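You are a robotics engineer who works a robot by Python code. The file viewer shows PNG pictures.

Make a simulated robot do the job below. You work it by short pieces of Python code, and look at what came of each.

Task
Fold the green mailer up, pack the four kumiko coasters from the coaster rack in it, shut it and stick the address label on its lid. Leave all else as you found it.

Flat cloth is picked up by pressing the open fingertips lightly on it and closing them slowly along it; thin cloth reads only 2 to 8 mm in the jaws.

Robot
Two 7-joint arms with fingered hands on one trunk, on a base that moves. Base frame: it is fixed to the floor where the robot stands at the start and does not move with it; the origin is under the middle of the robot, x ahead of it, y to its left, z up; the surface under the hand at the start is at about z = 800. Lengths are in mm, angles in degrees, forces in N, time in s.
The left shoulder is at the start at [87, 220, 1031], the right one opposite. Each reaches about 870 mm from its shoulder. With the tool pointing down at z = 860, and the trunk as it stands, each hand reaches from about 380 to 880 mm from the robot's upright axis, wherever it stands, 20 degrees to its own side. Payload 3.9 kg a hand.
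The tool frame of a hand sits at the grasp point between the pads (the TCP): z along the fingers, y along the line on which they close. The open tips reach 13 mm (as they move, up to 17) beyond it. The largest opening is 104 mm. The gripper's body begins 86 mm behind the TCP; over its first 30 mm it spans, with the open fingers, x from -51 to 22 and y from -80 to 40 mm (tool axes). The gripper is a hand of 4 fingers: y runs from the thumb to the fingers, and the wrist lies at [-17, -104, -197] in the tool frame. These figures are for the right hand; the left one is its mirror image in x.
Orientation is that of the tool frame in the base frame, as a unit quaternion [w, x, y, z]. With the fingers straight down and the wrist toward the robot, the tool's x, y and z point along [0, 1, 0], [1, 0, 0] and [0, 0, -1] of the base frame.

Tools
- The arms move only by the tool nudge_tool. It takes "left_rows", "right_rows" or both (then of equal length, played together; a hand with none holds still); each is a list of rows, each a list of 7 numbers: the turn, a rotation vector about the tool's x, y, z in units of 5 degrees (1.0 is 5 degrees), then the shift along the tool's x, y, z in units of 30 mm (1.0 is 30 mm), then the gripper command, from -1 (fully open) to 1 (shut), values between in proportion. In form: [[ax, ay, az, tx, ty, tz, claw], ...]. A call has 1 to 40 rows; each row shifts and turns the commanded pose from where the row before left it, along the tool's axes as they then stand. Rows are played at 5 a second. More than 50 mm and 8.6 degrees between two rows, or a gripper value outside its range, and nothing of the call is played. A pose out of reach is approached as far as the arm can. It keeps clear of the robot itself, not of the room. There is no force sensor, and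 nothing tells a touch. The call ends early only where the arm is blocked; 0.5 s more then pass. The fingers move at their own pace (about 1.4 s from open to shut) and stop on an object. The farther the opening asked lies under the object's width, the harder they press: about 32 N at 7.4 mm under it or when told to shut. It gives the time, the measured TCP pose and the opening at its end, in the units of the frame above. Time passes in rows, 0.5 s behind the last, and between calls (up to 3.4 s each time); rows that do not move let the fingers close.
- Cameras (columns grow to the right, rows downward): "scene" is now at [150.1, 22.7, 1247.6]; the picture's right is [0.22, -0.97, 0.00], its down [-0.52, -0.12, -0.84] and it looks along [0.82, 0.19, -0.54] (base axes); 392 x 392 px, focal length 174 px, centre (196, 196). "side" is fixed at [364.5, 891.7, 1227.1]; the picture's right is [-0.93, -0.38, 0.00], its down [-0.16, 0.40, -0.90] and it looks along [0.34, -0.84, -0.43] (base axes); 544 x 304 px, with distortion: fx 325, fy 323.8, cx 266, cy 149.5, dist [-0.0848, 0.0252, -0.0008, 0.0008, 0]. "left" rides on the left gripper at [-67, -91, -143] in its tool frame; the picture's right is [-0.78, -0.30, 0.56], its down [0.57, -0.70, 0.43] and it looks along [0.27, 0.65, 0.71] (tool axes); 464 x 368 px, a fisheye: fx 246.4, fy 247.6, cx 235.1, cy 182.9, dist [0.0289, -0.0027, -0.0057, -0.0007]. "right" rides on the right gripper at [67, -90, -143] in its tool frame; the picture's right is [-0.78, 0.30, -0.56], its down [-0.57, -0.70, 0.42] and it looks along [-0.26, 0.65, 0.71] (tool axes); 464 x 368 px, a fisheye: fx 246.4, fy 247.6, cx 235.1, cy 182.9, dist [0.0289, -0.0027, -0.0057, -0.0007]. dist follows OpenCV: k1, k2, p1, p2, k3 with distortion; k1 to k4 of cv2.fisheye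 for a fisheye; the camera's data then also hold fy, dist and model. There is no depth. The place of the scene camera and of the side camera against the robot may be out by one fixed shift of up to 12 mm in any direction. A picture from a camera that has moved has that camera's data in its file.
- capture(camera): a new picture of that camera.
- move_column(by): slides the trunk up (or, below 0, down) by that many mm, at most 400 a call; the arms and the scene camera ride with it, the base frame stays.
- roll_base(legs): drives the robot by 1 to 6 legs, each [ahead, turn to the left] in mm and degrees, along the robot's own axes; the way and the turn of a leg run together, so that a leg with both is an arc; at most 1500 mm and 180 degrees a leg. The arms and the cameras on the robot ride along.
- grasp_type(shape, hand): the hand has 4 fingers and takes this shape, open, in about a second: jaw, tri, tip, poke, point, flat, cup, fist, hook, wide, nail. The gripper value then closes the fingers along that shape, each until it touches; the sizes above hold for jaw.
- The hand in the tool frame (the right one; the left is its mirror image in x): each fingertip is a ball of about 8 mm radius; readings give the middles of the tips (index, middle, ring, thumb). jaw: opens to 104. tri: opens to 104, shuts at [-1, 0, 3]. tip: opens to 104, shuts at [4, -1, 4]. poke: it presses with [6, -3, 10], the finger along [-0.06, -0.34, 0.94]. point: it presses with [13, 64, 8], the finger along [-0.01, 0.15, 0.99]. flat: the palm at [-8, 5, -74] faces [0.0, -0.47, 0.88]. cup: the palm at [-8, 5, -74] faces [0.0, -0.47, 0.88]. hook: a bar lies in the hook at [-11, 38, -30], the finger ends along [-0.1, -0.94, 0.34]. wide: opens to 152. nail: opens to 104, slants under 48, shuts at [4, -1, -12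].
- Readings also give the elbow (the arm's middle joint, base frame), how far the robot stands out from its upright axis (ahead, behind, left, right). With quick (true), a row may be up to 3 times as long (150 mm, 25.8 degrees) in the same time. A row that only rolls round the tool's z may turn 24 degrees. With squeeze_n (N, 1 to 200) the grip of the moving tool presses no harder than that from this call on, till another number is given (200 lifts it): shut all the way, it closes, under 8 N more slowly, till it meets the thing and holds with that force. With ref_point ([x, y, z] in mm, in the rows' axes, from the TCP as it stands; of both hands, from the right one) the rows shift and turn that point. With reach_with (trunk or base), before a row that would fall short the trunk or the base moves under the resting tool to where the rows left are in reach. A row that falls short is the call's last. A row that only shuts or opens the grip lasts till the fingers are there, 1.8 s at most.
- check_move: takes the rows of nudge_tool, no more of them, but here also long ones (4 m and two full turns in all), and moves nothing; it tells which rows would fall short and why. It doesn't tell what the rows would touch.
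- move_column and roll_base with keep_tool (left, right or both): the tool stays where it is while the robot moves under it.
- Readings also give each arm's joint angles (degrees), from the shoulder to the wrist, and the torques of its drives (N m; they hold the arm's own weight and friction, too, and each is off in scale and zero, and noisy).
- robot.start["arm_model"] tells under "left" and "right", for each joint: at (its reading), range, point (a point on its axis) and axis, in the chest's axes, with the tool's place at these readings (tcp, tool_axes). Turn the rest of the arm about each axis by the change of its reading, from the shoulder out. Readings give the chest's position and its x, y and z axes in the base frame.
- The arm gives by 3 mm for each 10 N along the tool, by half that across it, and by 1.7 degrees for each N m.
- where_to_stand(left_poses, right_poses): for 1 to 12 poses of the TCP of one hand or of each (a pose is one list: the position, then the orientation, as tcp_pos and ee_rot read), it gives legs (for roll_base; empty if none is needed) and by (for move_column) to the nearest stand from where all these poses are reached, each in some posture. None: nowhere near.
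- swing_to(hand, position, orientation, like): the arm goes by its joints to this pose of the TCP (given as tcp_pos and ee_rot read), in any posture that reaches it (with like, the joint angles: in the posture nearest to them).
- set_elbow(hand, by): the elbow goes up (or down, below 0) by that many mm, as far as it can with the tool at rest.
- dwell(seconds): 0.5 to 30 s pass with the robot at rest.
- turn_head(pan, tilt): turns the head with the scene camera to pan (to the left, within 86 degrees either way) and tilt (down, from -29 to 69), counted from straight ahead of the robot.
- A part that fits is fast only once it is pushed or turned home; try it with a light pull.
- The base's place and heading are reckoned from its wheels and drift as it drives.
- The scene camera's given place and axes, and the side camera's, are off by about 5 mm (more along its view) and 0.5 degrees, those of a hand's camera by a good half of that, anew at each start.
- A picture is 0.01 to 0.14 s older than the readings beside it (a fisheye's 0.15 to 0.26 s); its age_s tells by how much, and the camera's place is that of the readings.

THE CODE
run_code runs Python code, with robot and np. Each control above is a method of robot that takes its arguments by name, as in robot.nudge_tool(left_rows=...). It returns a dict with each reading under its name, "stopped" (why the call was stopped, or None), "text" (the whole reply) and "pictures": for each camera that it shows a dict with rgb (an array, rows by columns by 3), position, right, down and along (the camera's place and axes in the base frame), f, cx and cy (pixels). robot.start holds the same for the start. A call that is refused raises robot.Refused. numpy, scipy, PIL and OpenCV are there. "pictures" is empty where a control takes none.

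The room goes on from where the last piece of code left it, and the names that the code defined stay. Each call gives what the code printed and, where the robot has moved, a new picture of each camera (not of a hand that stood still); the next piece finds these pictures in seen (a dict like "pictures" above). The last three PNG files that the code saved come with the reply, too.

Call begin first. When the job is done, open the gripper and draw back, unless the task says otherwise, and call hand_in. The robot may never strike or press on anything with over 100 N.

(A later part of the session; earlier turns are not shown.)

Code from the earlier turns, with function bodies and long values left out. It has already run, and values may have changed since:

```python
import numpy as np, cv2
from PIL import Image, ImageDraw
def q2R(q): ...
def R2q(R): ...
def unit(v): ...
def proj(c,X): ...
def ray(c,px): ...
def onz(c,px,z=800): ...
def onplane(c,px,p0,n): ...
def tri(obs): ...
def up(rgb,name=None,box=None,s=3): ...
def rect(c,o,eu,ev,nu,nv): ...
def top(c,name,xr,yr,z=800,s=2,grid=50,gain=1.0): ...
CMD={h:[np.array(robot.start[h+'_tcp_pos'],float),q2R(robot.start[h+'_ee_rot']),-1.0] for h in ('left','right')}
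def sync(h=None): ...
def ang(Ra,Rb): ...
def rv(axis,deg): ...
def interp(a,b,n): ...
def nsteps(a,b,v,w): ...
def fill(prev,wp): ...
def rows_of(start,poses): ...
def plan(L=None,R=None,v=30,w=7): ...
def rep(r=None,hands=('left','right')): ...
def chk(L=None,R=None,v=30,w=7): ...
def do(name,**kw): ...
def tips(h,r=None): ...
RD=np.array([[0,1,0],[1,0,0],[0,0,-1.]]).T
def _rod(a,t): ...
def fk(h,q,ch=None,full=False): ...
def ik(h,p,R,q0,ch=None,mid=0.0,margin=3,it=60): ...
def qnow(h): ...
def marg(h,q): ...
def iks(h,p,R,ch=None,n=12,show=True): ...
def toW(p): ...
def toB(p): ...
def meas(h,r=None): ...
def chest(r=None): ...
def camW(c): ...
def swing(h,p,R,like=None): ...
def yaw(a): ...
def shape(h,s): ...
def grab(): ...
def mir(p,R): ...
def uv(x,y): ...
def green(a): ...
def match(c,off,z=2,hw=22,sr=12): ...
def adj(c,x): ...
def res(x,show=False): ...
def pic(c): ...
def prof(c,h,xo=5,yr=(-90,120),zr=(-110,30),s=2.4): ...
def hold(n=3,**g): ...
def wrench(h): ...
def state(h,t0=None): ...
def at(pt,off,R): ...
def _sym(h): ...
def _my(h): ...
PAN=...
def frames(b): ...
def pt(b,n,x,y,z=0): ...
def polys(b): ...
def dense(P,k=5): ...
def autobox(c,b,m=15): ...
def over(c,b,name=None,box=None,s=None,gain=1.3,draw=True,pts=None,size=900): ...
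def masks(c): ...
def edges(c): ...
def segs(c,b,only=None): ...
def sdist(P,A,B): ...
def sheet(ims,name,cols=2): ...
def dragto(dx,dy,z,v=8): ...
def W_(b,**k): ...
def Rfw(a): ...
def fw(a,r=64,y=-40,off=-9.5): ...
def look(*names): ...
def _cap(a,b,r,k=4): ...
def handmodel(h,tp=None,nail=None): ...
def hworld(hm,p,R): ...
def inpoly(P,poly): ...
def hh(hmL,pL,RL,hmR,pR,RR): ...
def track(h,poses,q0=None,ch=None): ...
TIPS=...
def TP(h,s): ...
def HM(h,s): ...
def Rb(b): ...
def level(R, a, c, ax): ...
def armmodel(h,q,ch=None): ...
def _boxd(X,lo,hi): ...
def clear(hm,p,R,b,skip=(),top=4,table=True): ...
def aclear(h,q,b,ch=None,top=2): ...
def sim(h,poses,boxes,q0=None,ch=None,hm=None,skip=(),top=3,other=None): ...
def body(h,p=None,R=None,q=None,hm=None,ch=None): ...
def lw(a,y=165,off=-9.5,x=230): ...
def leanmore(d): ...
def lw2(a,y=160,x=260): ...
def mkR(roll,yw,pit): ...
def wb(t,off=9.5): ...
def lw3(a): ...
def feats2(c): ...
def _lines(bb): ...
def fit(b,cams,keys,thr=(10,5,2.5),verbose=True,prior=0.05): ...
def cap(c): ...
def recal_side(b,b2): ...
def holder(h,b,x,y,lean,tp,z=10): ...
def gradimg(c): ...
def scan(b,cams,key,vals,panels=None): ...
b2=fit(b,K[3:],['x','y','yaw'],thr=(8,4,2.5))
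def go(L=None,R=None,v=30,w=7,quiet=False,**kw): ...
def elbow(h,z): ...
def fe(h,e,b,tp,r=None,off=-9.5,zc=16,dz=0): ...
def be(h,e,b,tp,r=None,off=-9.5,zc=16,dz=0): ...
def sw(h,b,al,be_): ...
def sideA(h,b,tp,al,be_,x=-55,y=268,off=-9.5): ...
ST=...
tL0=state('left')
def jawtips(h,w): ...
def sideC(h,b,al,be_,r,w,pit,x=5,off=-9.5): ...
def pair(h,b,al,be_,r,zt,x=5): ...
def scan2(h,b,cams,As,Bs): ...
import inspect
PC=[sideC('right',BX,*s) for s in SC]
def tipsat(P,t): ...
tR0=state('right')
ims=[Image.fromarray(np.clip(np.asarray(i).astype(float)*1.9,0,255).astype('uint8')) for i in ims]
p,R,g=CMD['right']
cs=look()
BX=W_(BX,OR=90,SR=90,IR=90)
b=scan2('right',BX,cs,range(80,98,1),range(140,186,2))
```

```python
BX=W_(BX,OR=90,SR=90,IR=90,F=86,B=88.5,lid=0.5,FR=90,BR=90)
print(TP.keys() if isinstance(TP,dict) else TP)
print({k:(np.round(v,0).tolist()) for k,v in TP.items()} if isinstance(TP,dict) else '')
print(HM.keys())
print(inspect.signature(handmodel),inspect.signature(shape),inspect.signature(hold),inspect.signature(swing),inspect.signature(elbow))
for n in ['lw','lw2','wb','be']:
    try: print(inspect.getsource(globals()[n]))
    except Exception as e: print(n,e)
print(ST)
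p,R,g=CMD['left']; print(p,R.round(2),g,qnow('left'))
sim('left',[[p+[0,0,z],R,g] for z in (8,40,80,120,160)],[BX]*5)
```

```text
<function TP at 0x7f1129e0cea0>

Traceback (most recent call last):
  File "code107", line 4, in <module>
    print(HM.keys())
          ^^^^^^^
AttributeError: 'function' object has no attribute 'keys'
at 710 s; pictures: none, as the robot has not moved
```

```python
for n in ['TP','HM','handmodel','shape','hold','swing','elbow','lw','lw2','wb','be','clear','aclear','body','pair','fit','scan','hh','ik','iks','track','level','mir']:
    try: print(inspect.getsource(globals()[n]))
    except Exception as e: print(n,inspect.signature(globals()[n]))
print(ST)
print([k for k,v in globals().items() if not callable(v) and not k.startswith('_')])
p,R,g=CMD['left']; print(p,R.round(2),g,qnow('left'))
sim('left',[[p+[0,0,z],R,g] for z in (8,40,80,120,160)],[BX]*5)
```

```text
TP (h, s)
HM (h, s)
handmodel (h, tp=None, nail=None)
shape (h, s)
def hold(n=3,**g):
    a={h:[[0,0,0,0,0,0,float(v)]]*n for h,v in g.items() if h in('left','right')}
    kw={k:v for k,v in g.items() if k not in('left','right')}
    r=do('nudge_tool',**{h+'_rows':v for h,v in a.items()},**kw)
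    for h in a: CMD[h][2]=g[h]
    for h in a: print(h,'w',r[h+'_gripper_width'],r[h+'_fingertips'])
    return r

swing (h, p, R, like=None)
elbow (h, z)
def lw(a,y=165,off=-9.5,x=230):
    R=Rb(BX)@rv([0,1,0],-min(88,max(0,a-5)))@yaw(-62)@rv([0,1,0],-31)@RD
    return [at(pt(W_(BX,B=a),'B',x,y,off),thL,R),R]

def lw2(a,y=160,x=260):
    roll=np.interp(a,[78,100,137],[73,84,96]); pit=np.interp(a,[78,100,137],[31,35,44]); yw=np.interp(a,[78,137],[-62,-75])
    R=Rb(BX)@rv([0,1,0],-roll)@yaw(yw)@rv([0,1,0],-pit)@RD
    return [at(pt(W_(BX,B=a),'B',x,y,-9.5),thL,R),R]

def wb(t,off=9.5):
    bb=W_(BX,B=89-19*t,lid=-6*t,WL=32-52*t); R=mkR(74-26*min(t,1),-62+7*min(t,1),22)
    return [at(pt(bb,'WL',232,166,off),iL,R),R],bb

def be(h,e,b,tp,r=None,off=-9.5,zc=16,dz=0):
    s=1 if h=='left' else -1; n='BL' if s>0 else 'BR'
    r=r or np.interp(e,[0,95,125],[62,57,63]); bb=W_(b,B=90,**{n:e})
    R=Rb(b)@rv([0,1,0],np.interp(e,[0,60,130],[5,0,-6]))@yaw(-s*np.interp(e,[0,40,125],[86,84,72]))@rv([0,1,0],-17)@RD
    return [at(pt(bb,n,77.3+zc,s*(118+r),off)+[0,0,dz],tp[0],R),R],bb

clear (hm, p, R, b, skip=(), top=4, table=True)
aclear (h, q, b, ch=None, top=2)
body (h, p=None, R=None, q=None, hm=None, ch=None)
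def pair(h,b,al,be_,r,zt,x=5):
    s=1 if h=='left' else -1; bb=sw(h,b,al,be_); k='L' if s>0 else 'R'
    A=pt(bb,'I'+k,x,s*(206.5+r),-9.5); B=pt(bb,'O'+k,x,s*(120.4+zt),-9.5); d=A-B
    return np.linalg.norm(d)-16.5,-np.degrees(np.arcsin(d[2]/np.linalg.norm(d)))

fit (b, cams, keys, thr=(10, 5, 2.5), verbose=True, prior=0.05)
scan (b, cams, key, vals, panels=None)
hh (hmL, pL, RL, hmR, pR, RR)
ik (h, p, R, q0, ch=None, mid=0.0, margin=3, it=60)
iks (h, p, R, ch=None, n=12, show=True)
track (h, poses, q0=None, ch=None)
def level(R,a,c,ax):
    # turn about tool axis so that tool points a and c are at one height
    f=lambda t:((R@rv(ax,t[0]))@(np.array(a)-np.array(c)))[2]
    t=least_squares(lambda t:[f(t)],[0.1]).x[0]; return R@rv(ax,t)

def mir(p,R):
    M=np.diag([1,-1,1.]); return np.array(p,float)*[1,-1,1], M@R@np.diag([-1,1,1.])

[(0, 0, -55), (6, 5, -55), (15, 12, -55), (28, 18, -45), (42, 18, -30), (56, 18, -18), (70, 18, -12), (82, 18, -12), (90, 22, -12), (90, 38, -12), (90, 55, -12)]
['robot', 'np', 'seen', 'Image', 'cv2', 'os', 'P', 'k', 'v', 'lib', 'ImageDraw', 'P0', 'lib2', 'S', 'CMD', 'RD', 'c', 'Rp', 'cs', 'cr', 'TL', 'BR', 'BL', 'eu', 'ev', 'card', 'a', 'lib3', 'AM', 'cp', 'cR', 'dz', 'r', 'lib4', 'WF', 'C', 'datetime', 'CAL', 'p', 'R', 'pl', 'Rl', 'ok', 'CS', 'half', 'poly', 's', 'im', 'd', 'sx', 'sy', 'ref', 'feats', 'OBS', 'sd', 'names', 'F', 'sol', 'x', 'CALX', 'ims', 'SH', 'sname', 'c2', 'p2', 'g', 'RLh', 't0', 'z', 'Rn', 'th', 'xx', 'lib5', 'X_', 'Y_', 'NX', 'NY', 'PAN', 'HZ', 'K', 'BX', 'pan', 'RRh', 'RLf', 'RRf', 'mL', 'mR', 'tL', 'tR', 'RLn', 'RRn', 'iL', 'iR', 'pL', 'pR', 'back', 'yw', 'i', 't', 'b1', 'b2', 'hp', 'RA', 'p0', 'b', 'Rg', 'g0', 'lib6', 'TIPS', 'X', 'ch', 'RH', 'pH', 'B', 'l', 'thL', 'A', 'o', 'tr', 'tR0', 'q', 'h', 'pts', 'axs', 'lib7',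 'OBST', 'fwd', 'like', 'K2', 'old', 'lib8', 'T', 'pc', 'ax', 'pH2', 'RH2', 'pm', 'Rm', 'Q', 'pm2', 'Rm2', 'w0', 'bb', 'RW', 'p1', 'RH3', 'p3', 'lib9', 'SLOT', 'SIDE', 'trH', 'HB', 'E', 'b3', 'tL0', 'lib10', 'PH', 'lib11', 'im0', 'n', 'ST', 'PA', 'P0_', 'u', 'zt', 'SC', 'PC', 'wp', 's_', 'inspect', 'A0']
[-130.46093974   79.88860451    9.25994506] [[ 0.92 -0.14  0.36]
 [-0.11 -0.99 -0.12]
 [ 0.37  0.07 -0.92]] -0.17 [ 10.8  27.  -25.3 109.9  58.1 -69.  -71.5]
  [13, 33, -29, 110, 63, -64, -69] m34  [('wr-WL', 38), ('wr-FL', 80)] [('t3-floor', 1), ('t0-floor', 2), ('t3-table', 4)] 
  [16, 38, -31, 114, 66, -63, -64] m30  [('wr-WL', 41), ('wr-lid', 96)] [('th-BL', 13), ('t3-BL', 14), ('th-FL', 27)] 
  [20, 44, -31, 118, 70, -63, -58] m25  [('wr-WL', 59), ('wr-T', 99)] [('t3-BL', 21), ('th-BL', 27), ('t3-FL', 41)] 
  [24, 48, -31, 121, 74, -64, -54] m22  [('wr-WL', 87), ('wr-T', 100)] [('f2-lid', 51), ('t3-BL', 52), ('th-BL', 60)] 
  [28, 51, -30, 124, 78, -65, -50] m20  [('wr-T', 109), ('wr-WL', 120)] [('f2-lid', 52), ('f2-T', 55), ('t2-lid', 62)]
at 710 s; pictures: none, as the robot has not moved
```

```python
p,R,g=CMD['left']
go(L=[[p+[0,0,12],R,g]],v=8)
go(L=[[p+[-5,0,130],R,g]],v=25)
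print(TIPS.keys())
shape('right','tip'); do('dwell',seconds=0.8)
r=hold(3,right=-0.17)
tpR=np.array(r['right_fingertips']); print(tpR)
cs=look()
b=fit(BX,cs,['x','y','yaw','F','B','lid','FL','BL','WL'])
print(b)
sheet([over(c,b,gain=1.6) for c in cs],'a.png',2)
```

```text
left p [-130.6   78.4   21.6] err [-0.1 -1.5  0.3] rot 0.1 w 58.7 q [11, 27, -25, 110, 60, -70, -71]
left p [-133.9   78.9  140.9] err [ 1.6 -1.   1.6] rot 0.1 w 61.7 q [17, 30, -19, 122, 64, -82, -58]
dict_keys(['jaw', 'jawc', 'nail', 'tip', 'tipc', 'point', 'poke', 'flat'])
right tip [[11.6, 53.5, 4.3], [-11.4, -3.6, -41.6], [-29.9, -7.3, -50.8], [0.3, -60.5, 1.6]]
right w 62.8 [[9.4, 36.9, 3.4], [-10.9, -3.1, -45.7], [-30.4, -6.5, -54.2], [0.3, -38.7, 2.9]]
[[  9.4  36.9   3.4]
 [-10.9  -3.1 -45.7]
 [-30.4  -6.5 -54.2]
 [  0.3 -38.7   2.9]]
{'x': -138.0, 'y': 21.4, 'yaw': -6.4, 'F': 85.3, 'B': 89.6, 'lid': 0.0, 'FL': 71.7, 'BL': 73.0, 'WL': 36.0} n [453, 273, 232, 299] cost 273
{'x': -137.95030796292613, 'y': 21.42664743251855, 'yaw': -6.388935277311445, 'F': 85.32115132255073, 'pitch': 0, 'z': 0, 'B': 89.633090234518, 'lid': 0.04566892351012245, 'WL': 36.00777259864542, 'roll': 0, 'T': -0.23258447043272698, 'WR': 0, 'FR': 90, 'BR': 90, 'FL': 71.68440631586283, 'BL': 72.99692024197869, 'OR': 90, 'SR': 90, 'IR': 90}
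at 717 s; pictures: scene, right, left, side, a.png
```

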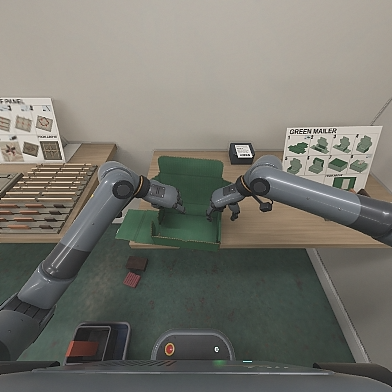

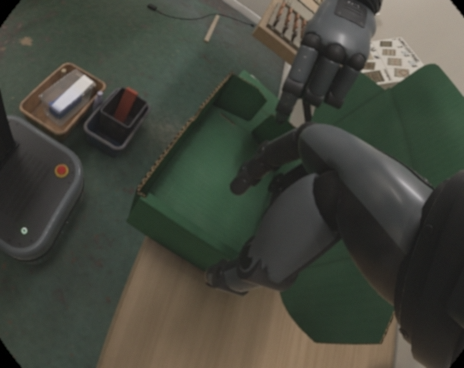

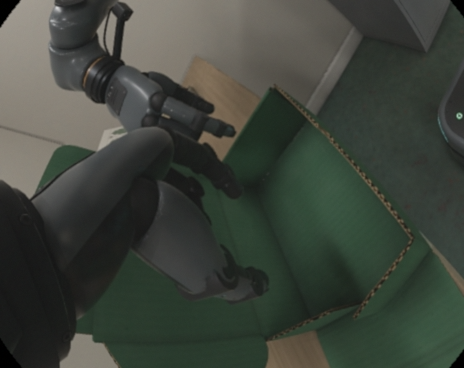

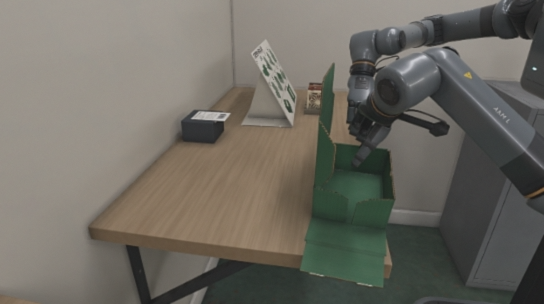

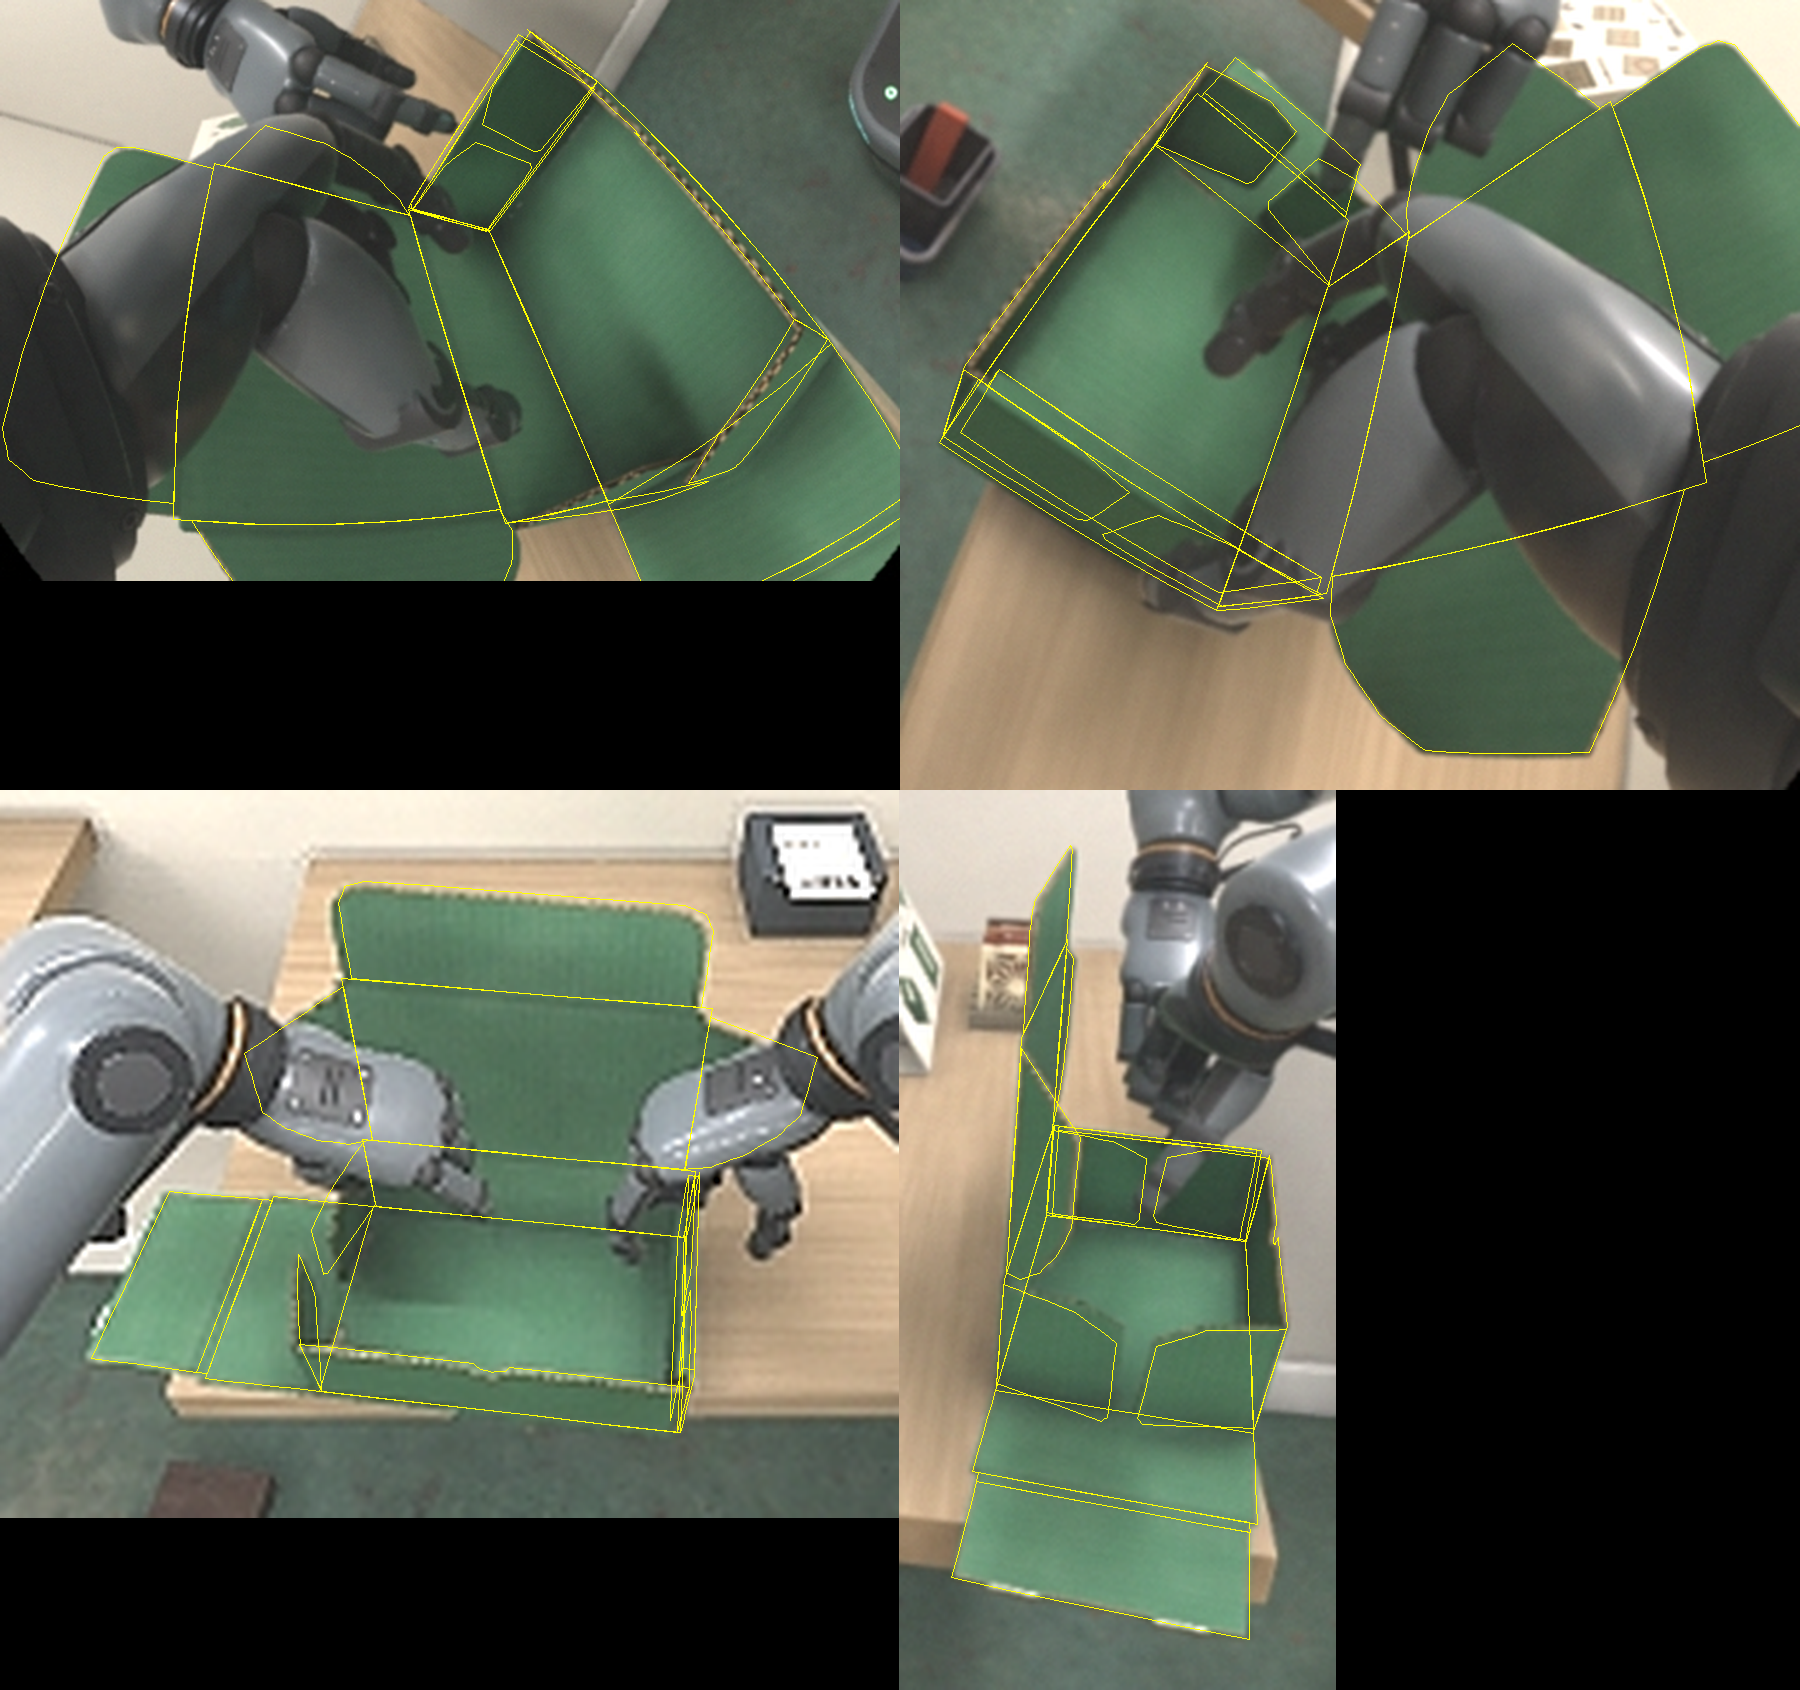

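```python
BX=W_(BX,x=-138.3,y=23.5,yaw=-6.35,F=85.5,B=89.3,lid=0,FL=73,BL=88,WL=36)
pH,RH=holder('right',BX,-5,-18,22,tpR)
hmR=handmodel('right',tpR)
print(pH)
sim('right',[[pH+[0,0,z],RH] for z in (130,90,50,20,0)],[BX]*5,hm=hmR)
tpP=TP('left','point'); print(tpP)
E=[55,70,85,100,115,127,133]
PE=[fe('left',e,BX,tpP) for e in E]
print('ear')
sim('left',[[PE[0][0][0]+[0,0,100],PE[0][0][1]]]+[p[0] for p in PE],[BX]+[p[1] for p in PE],hm=HM('left','point'))
```

```text
[-141.19890686  -31.54857801   16.07910511]
  [38, 58, -52, 130, 55, -51, -17] m14  [('wr-T', 96), ('wr-lid', 119)] [('f2-lid', 49), ('t3-SR', 55), ('t3-IR', 55)] 
  [33, 54, -52, 126, 50, -49, -20] m17  [('wr-T', 89), ('wr-WR', 97)] [('t3-SR', 20), ('t3-IR', 20), ('t3-OR', 25)] 
  [29, 52, -54, 122, 46, -46, -23] m21  [('wr-WR', 78), ('wr-lid', 87)] [('th-IR', 8), ('th-SR', 8), ('t3-IR', 10)] 
  [27, 50, -56, 119, 44, -44, -25] m25  [('wr-WR', 71), ('wr-lid', 85)] [('th-IR', 5), ('th-SR', 5), ('t3-IR', 10)] 
  [26, 48, -56, 116, 43, -42, -26] m27  [('wr-WR', 69), ('wr-OR', 77)] [('t0-floor', 1), ('t3-floor', 1), ('t0-table', 3)] 
[[-13.  63.   0.]
 [ 11.  -7. -55.]
 [ 30. -10. -59.]
 [-19.  31. -26.]]
ear
  [6, 52, -4, 108, 101, -76, -60] m35  [('wr-WL', 195), ('wr-strips', 196)] [('t0-FL', 43), ('f0-FL', 51), ('f2-WL', 54)] 
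  [6, 47, -12, 97, 97, -71, -72] m44  [('wr-strips', 116), ('wr-table2', 128)] [('f0-FL', 0), ('t0-FL', 0), ('t0-OL', 8)] 
  [10, 46, -15, 94, 98, -71, -73] m43  [('wr-IL', 123), ('wr-strips', 126)] [('t0-FL', 0), ('f0-FL', 0), ('t0-OL', 8)] 
  [14, 46, -18, 92, 99, -72, -74] m43  [('wr-IL', 116), ('fore-WL', 124)] [('t0-FL', 0), ('f0-FL', 0), ('t0-OL', 9)] 
  [17, 45, -21, 91, 99, -72, -75] m42  [('fore-WL', 106), ('wr-IL', 110)] [('t0-FL', 0), ('f0-FL', 1), ('t0-floor', 9)] 
  [19, 44, -23, 90, 100, -73, -76] m42  [('fore-WL', 88), ('wr-IL', 104)] [('t0-FL', 0), ('f0-FL', 1), ('t0-floor', 9)] 
  [20, 44, -25, 90, 100, -73, -76] m42  [('fore-WL', 76), ('wr-WL', 95)] [('f2-BL', -1), ('f1-BL', -1), ('t0-FL', 0)] 
  [20, 44, -26, 92, 100, -72, -75] m43  [('fore-WL', 74), ('wr-WL', 91)] [('f2-BL', -7), ('f1-BL', -1), ('t0-FL', 0)]
at 717 s; pictures: none, as the robot has not moved
```

```python
pH,RH=holder('right',BX,-5,-5,22,tpR)
p,R,g=CMD['left']
P0e=PE[0][0]
go(L=[[p+[-15,40,25],R,g],[P0e[0]+[0,0,130],P0e[1],g]],v=25)
shape('left','point'); do('dwell',seconds=0.8)
p,R,g=CMD['right']
go(R=[[p+[0,20,30],R,g],[pH+[0,0,125],RH,g],[pH+[0,0,25],RH,g]],v=22)
go(R=[[pH+[0,0,8],RH,g]],v=8)
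tR0=state('right')
go(R=[[pH+[0,0,-6],RH,g]],v=5)
state('right',tR0)
print(tips('left').round(1), CMD['left'][2])
cs=look()
sheet([over(c,BX,gain=1.6) for c in cs],'a.png',2)
```

```text
left p [-153.7  247.4  132.5] err [ 1.3 -0.1  2.1] rot 0.2 w 61.7 q [8, 36, 8, 110, 89, -92, -56]
left point [[-12.7, 66.3, -0.5], [11.1, -8.2, -49.9], [30.1, -11.1, -54.5], [-20.3, 32.1, -27.2]]
right p [-141.   -18.8   39.2] err [-1.2 -0.2 -1.9] rot 0.1 w 62.8 q [36, 52, -65, 118, 42, -39, -16]
right p [-140.9  -19.9   24.2] err [-1.1 -1.2  0.1] rot 0.2 w 62.8 q [34, 52, -66, 117, 41, -38, -17]
right cmd [-139.8  -18.6   24.1] err [-1.1 -1.2  0.1] tipz [19.4 70.4 85.4 19.5] 
right p [-140.4  -16.6   17.7] err [-0.7  2.   7.6] rot 0.7 w 56.1 q [34, 51, -66, 115, 40, -36, -17]
right cmd [-139.8  -18.6   10.1] err [-0.7  2.   7.6] tipz [12.9 66.3 80.8 13.3] F [  1.9  -0.5 -16.2]
[[-156.5  186.4  149.7]
 [-149.9  272.   183.3]
 [-132.4  280.7  188.2]
 [-170.3  223.   165.5]] -1.0
at 727 s; pictures: scene, right, left, side, a.png
```

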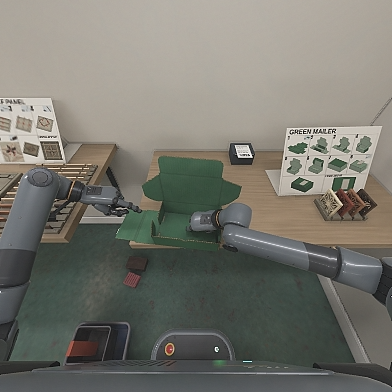

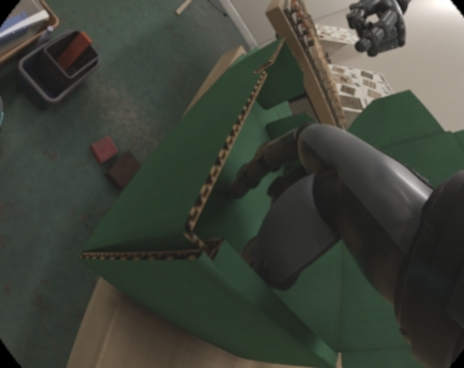

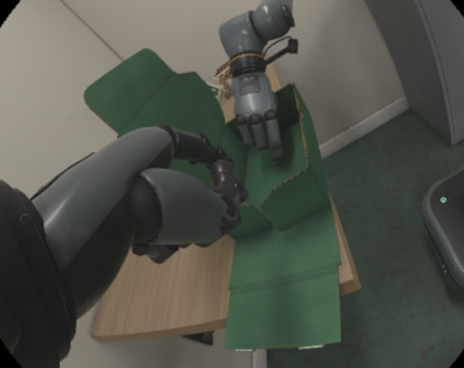

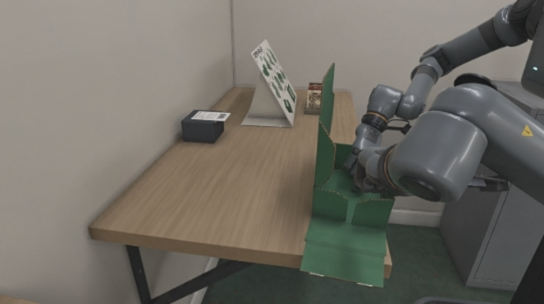

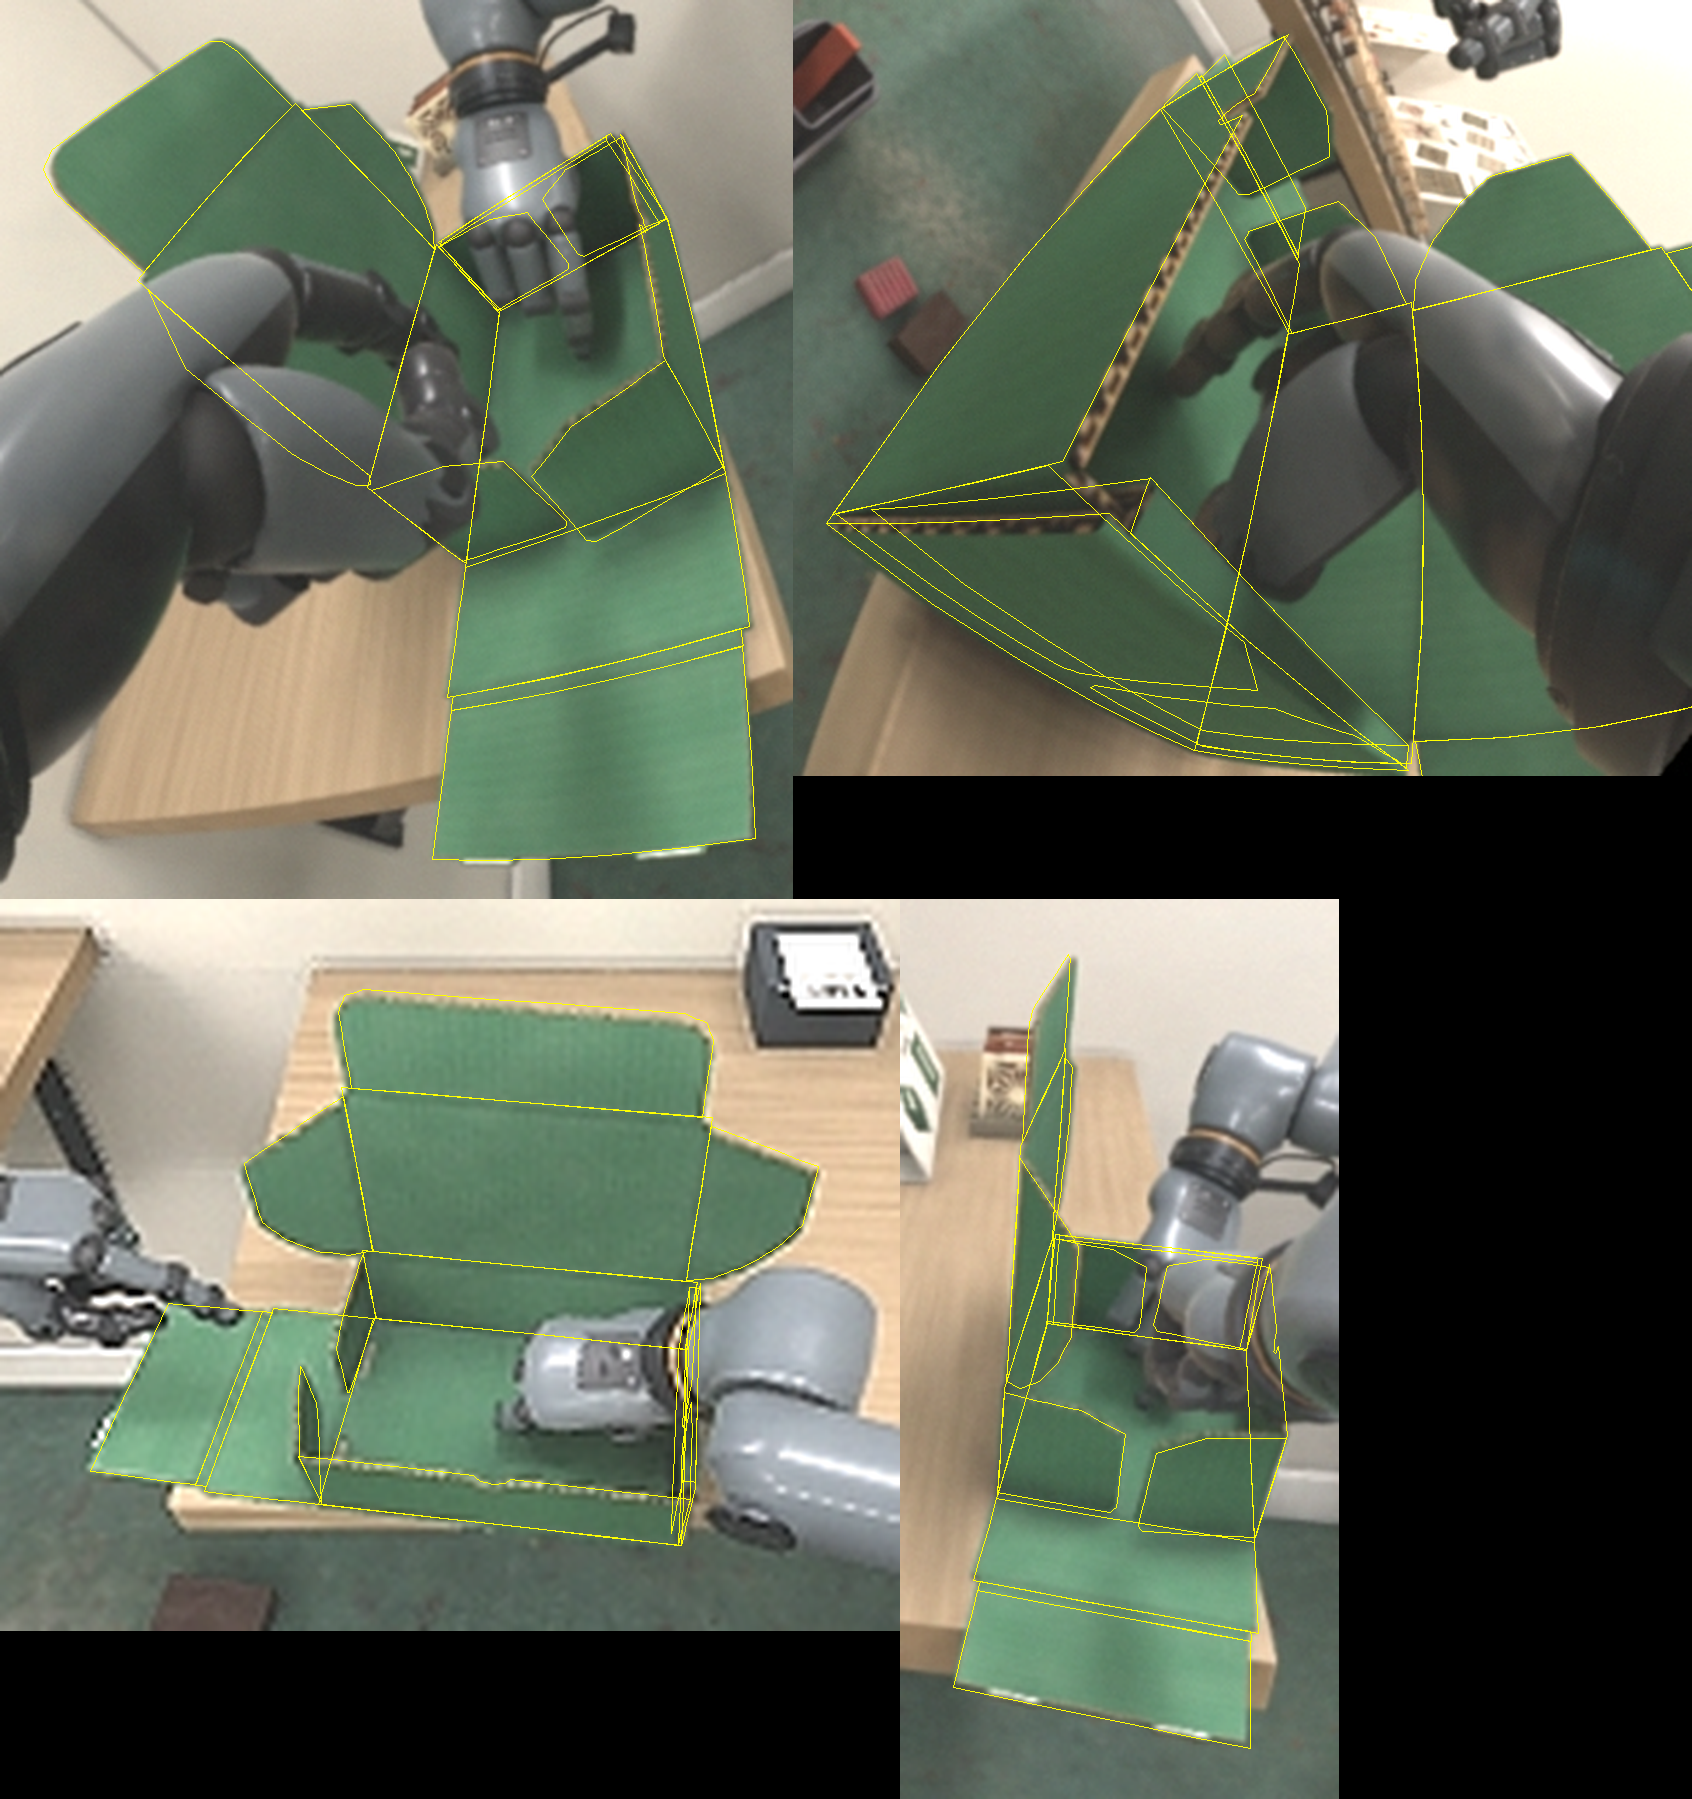

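```python
tpP=np.array([[-12.7, 66.3, -0.5], [11.1, -8.2, -49.9], [30.1, -11.1, -54.5], [-20.3, 32.1, -27.2]])
E=[52,70,85,100,115,124,130]
PE=[fe('left',e,BX,tpP) for e in E]
L=[[PE[0][0][0]+[0,0,60],PE[0][0][1]]]+[p[0] for p in PE]
sim('left',L,[BX]+[p[1] for p in PE],hm=handmodel('left',tpP))
go(L=[l+[-1] for l in L[:2]],v=20)
go(L=[l+[-1] for l in L[2:]],v=8)
cs=look()
b=scan(BX,cs,'FL',range(100,145,2))
go(L=[l+[-1] for l in L[2:-1][::-1]]+[L[1]+[-1],[L[1][0]+[0,10,110],L[1][1],-1]],v=15)
cs2=look()
b2=scan(BX,cs2,'FL',range(70,125,2)); b2=scan(b2,cs2,'BL',range(70,125,2))
sheet([over(cs[1],b,gain=1.6),over(cs[2],b,gain=1.6),over(cs2[0],b2,gain=1.6),over(cs2[2],b2,gain=1.6)],'a.png',2)
```

```text
[5, 48, -5, 104, 97, -75, -65] m39  [('wr-strips', 158), ('wr-table2', 177)] [('t0-FL', 20), ('f0-FL', 24), ('t0-BL', 52)] 
  [5, 46, -11, 96, 97, -71, -73] m43  [('wr-strips', 112), ('wr-table2', 124)] [('t0-FL', 0), ('f0-FL', 1), ('t0-OL', 8)] 
  [11, 46, -15, 93, 98, -72, -74] m43  [('wr-strips', 123), ('wr-IL', 123)] [('t0-FL', 0), ('f0-FL', 1), ('t0-OL', 8)] 
  [14, 46, -18, 91, 99, -72, -75] m42  [('wr-IL', 116), ('fore-WL', 126)] [('t0-FL', 0), ('f0-FL', 1), ('t0-OL', 9)] 
  [17, 45, -21, 90, 100, -73, -76] m42  [('fore-WL', 108), ('wr-IL', 110)] [('t0-FL', 0), ('f0-FL', 1), ('t0-floor', 9)] 
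  [19, 44, -23, 89, 100, -73, -76] m41  [('fore-WL', 90), ('wr-IL', 103)] [('t0-FL', 0), ('f0-FL', 1), ('t0-floor', 9)] 
  [21, 44, -25, 89, 100, -73, -77] m41  [('fore-WL', 80), ('wr-IL', 100)] [('t0-FL', 0), ('f0-FL', 1), ('f1-BL', 4)] 
  [20, 44, -26, 90, 100, -72, -76] m42  [('fore-WL', 77), ('wr-WL', 96)] [('f2-BL', -1), ('t0-FL', 0), ('f1-BL', 1)] 
left p [-158.2  250.3    0.4] err [ 0.2 -2.6  1.6] rot 0.4 w 0.0 q [4, 31, 1, 97, 83, -84, -73]
left p [-137.1  172.1   -0.2] err [ 1.1 -1.2  0.5] rot 0.3 w 96.0 q [15, 27, -8, 90, 82, -87, -76]
FL best 128 per cam [128, 126, 132, 126]
left p [-158.5  262.6  110. ] err [-0.1 -0.3  1.2] rot 0.3 w 96.1 q [6, 36, 8, 108, 89, -92, -59]
FL best 92 per cam [90, 90, 94, 94]
Traceback (most recent call last):
  File "code112", line 12, in <module>
    b2=scan(BX,cs2,'FL',range(70,125,2)); b2=scan(b2,cs2,'BL',range(70,125,2))
                                             ~~~~^^^^^^^^^^^^^^^^^^^^^^^^^^^^^
  File "code32", line 2, in W_
    def W_(b,**k): d=dict(b); d.update(k); return d
                     ~~~~^^^
TypeError: 'float' object is not iterable
at 738 s; pictures: scene, left, side
```

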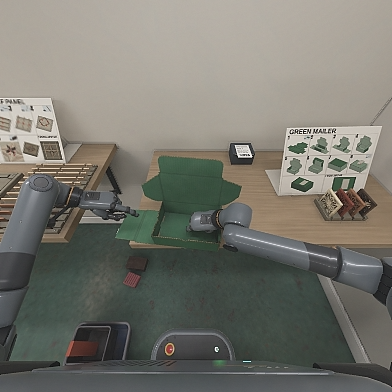

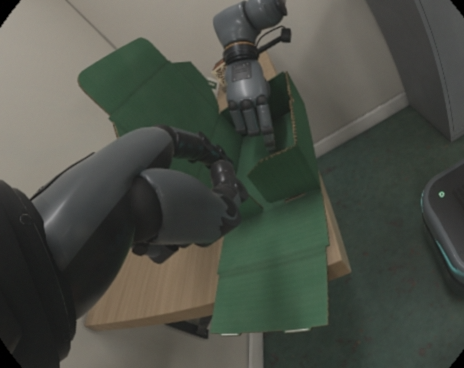

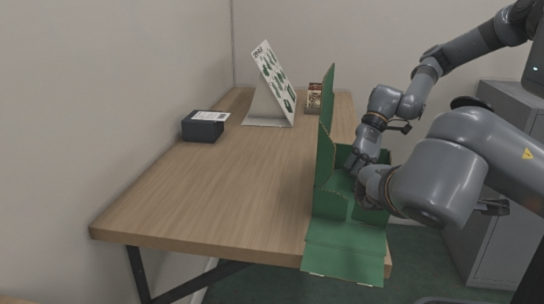

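```python
BX=W_(BX,FL=92)
print(scan(BX,cs2,'BL',range(70,125,2)), scan(BX,cs2,'WL',range(10,60,2)))
print(np.round(PAN['WL'][-1] if isinstance(PAN['WL'],(tuple,list)) else 0,0) if False else PAN['WL'])
def wf(w,x=205,y=160,off=9.5,yw=-35,pit=-40,lid=0):
    bb=W_(BX,WL=w,lid=lid); R=Rb(BX)@yaw(yw)@rv([0,1,0],pit)@RD
    return [at(pt(bb,'WL',x,y,off),tpP[0],R),R,-1],bb
hmP=handmodel('left',tpP)
for yw,pit in [(-35,-40),(-45,-40),(-45,-25)]:
    print(yw,pit)
    PW=[wf(36,off=30,yw=yw,pit=pit)]+[wf(w,yw=yw,pit=pit) for w in (36,15,-5,-22)]
    sim('left',[p[0] for p in PW],[p[1] for p in PW],hm=hmP)
```

```text
BL best 88 per cam [92, 88, 90, 84]
WL best 38 per cam [52, 40, 38, 10]
88.0 38.0
('lid', (0, 110.5), (1, 0, 0), [(157, 110.5), (162, 128), (178, 148.5), (200, 166.5), (222, 177.5), (274, 177.5), (299, 110.5)])
-35 -40
  [-13, 15, 5, 121, 72, -52, -53] m22  [('wr-IL', 136), ('wr-table', 152)] [('t0-WL', 21), ('f0-WL', 22), ('f2-WL', 32)] 
  [-10, 20, 4, 118, 75, -48, -52] m26  [('wr-IL', 131), ('wr-table', 152)] [('t0-WL', 0), ('f0-WL', 1), ('f1-WL', 27)] 
  [-8, 23, 3, 114, 78, -47, -52] m29  [('wr-IL', 128), ('wr-table', 154)] [('t0-WL', 0), ('f0-WL', 3), ('f1-WL', 31)] 
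  [-5, 25, 2, 111, 79, -46, -52] m32  [('wr-IL', 124), ('wr-table', 153)] [('t0-WL', 0), ('f0-WL', 4), ('f1-WL', 37)] 
  [-2, 26, 1, 108, 79, -45, -52] m35  [('wr-IL', 121), ('wr-table', 151)] [('t0-WL', 0), ('f0-WL', 5), ('t0-lid', 41)] 
-45 -40
  [-6, 18, 8, 114, 83, -62, -60] m30  [('wr-IL', 129), ('wr-table', 157)] [('t0-WL', 21), ('f0-WL', 21), ('f1-WL', 27)] 
  [-4, 22, 7, 110, 86, -59, -60] m34  [('wr-IL', 128), ('wr-strips', 149)] [('t0-WL', 0), ('f0-WL', 0), ('f1-WL', 25)] 
  [-1, 25, 7, 106, 89, -59, -61] m38  [('wr-IL', 130), ('wr-strips', 138)] [('t0-WL', 0), ('f0-WL', 2), ('f1-WL', 29)] 
  [3, 25, 6, 102, 89, -58, -62] m42  [('wr-IL', 130), ('wr-strips', 134)] [('t0-WL', 0), ('f0-WL', 3), ('f1-WL', 34)] 
  [5, 26, 5, 99, 89, -58, -62] m45  [('wr-IL', 129), ('wr-strips', 135)] [('t0-WL', 0), ('f0-WL', 4), ('f1-WL', 39)] 
-45 -25
  [-3, 26, 3, 120, 69, -66, -41] m24  [('wr-WL', 177), ('fore-WL', 183)] [('f0-WL', 20), ('t0-WL', 21), ('f1-WL', 22)] 
  [-1, 32, 1, 116, 73, -62, -41] m28  [('wr-WL', 173), ('fore-WL', 175)] [('f0-WL', 0), ('t0-WL', 0), ('f1-WL', 20)] 
  [2, 35, 0, 112, 76, -60, -42] m32  [('wr-WL', 178), ('fore-WL', 181)] [('t0-WL', 0), ('f0-WL', 1), ('f1-WL', 24)] 
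  [5, 37, -2, 108, 78, -58, -42] m35  [('wr-WL', 185), ('fore-WL', 187)] [('t0-WL', 0), ('f0-WL', 2), ('f1-WL', 30)] 
  [8, 38, -4, 105, 79, -57, -42] m38  [('wr-IL', 188), ('wr-WL', 190)] [('t0-WL', 0), ('f0-WL', 2), ('f1-WL', 36)]
at 738 s; pictures: none, as the robot has not moved
```

```python
kw=dict(x=210,y=159,yw=-40,pit=-30)
PW=[wf(38,off=32,**kw)]+[wf(w,**kw) for w in (38,20,5,-10,-22)]
go(L=[PW[0][0]],v=20)
go(L=[p[0] for p in PW[1:]],v=6)
cs=look()
b=fit(W_(BX,WL=-15,lid=-3),cs,['lid','WL','B'])
go(L=[wf(10,off=40,**kw)[0]],v=12)
cs2=look()
b2=fit(W_(BX,WL=3,lid=-2),cs2,['lid','WL','B'])
sheet([over(cs[3],b,gain=1.6),over(cs[2],b,gain=1.6),over(cs2[3],b2,gain=1.6),over(cs2[2],b2,gain=1.6)],'a.png',2)
```

```text
left p [-128.6  199.4  101.6] err [2.  0.2 0.5] rot 0.3 w 96.1 q [-8, 18, 4, 123, 64, -63, -42]
left p [-62.8 221.3 100.4] err [ 0.4 -0.6  0.1] rot 0.3 w 96.1 q [4, 21, 6, 109, 68, -63, -45]
{'lid': -8.6, 'WL': -6.8, 'B': 88.2} n [750, 258, 258, 235] cost 402
left p [-120.3  220.9  100.8] err [ 0.6  0.3 -0.2] rot 0.3 w 0.0 q [-6, 20, 7, 120, 68, -64, -45]
{'lid': -4.2, 'WL': 2.7, 'B': 86.5} n [808, 294, 234, 263] cost 311
at 746 s; pictures: scene, left, side, a.png
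```

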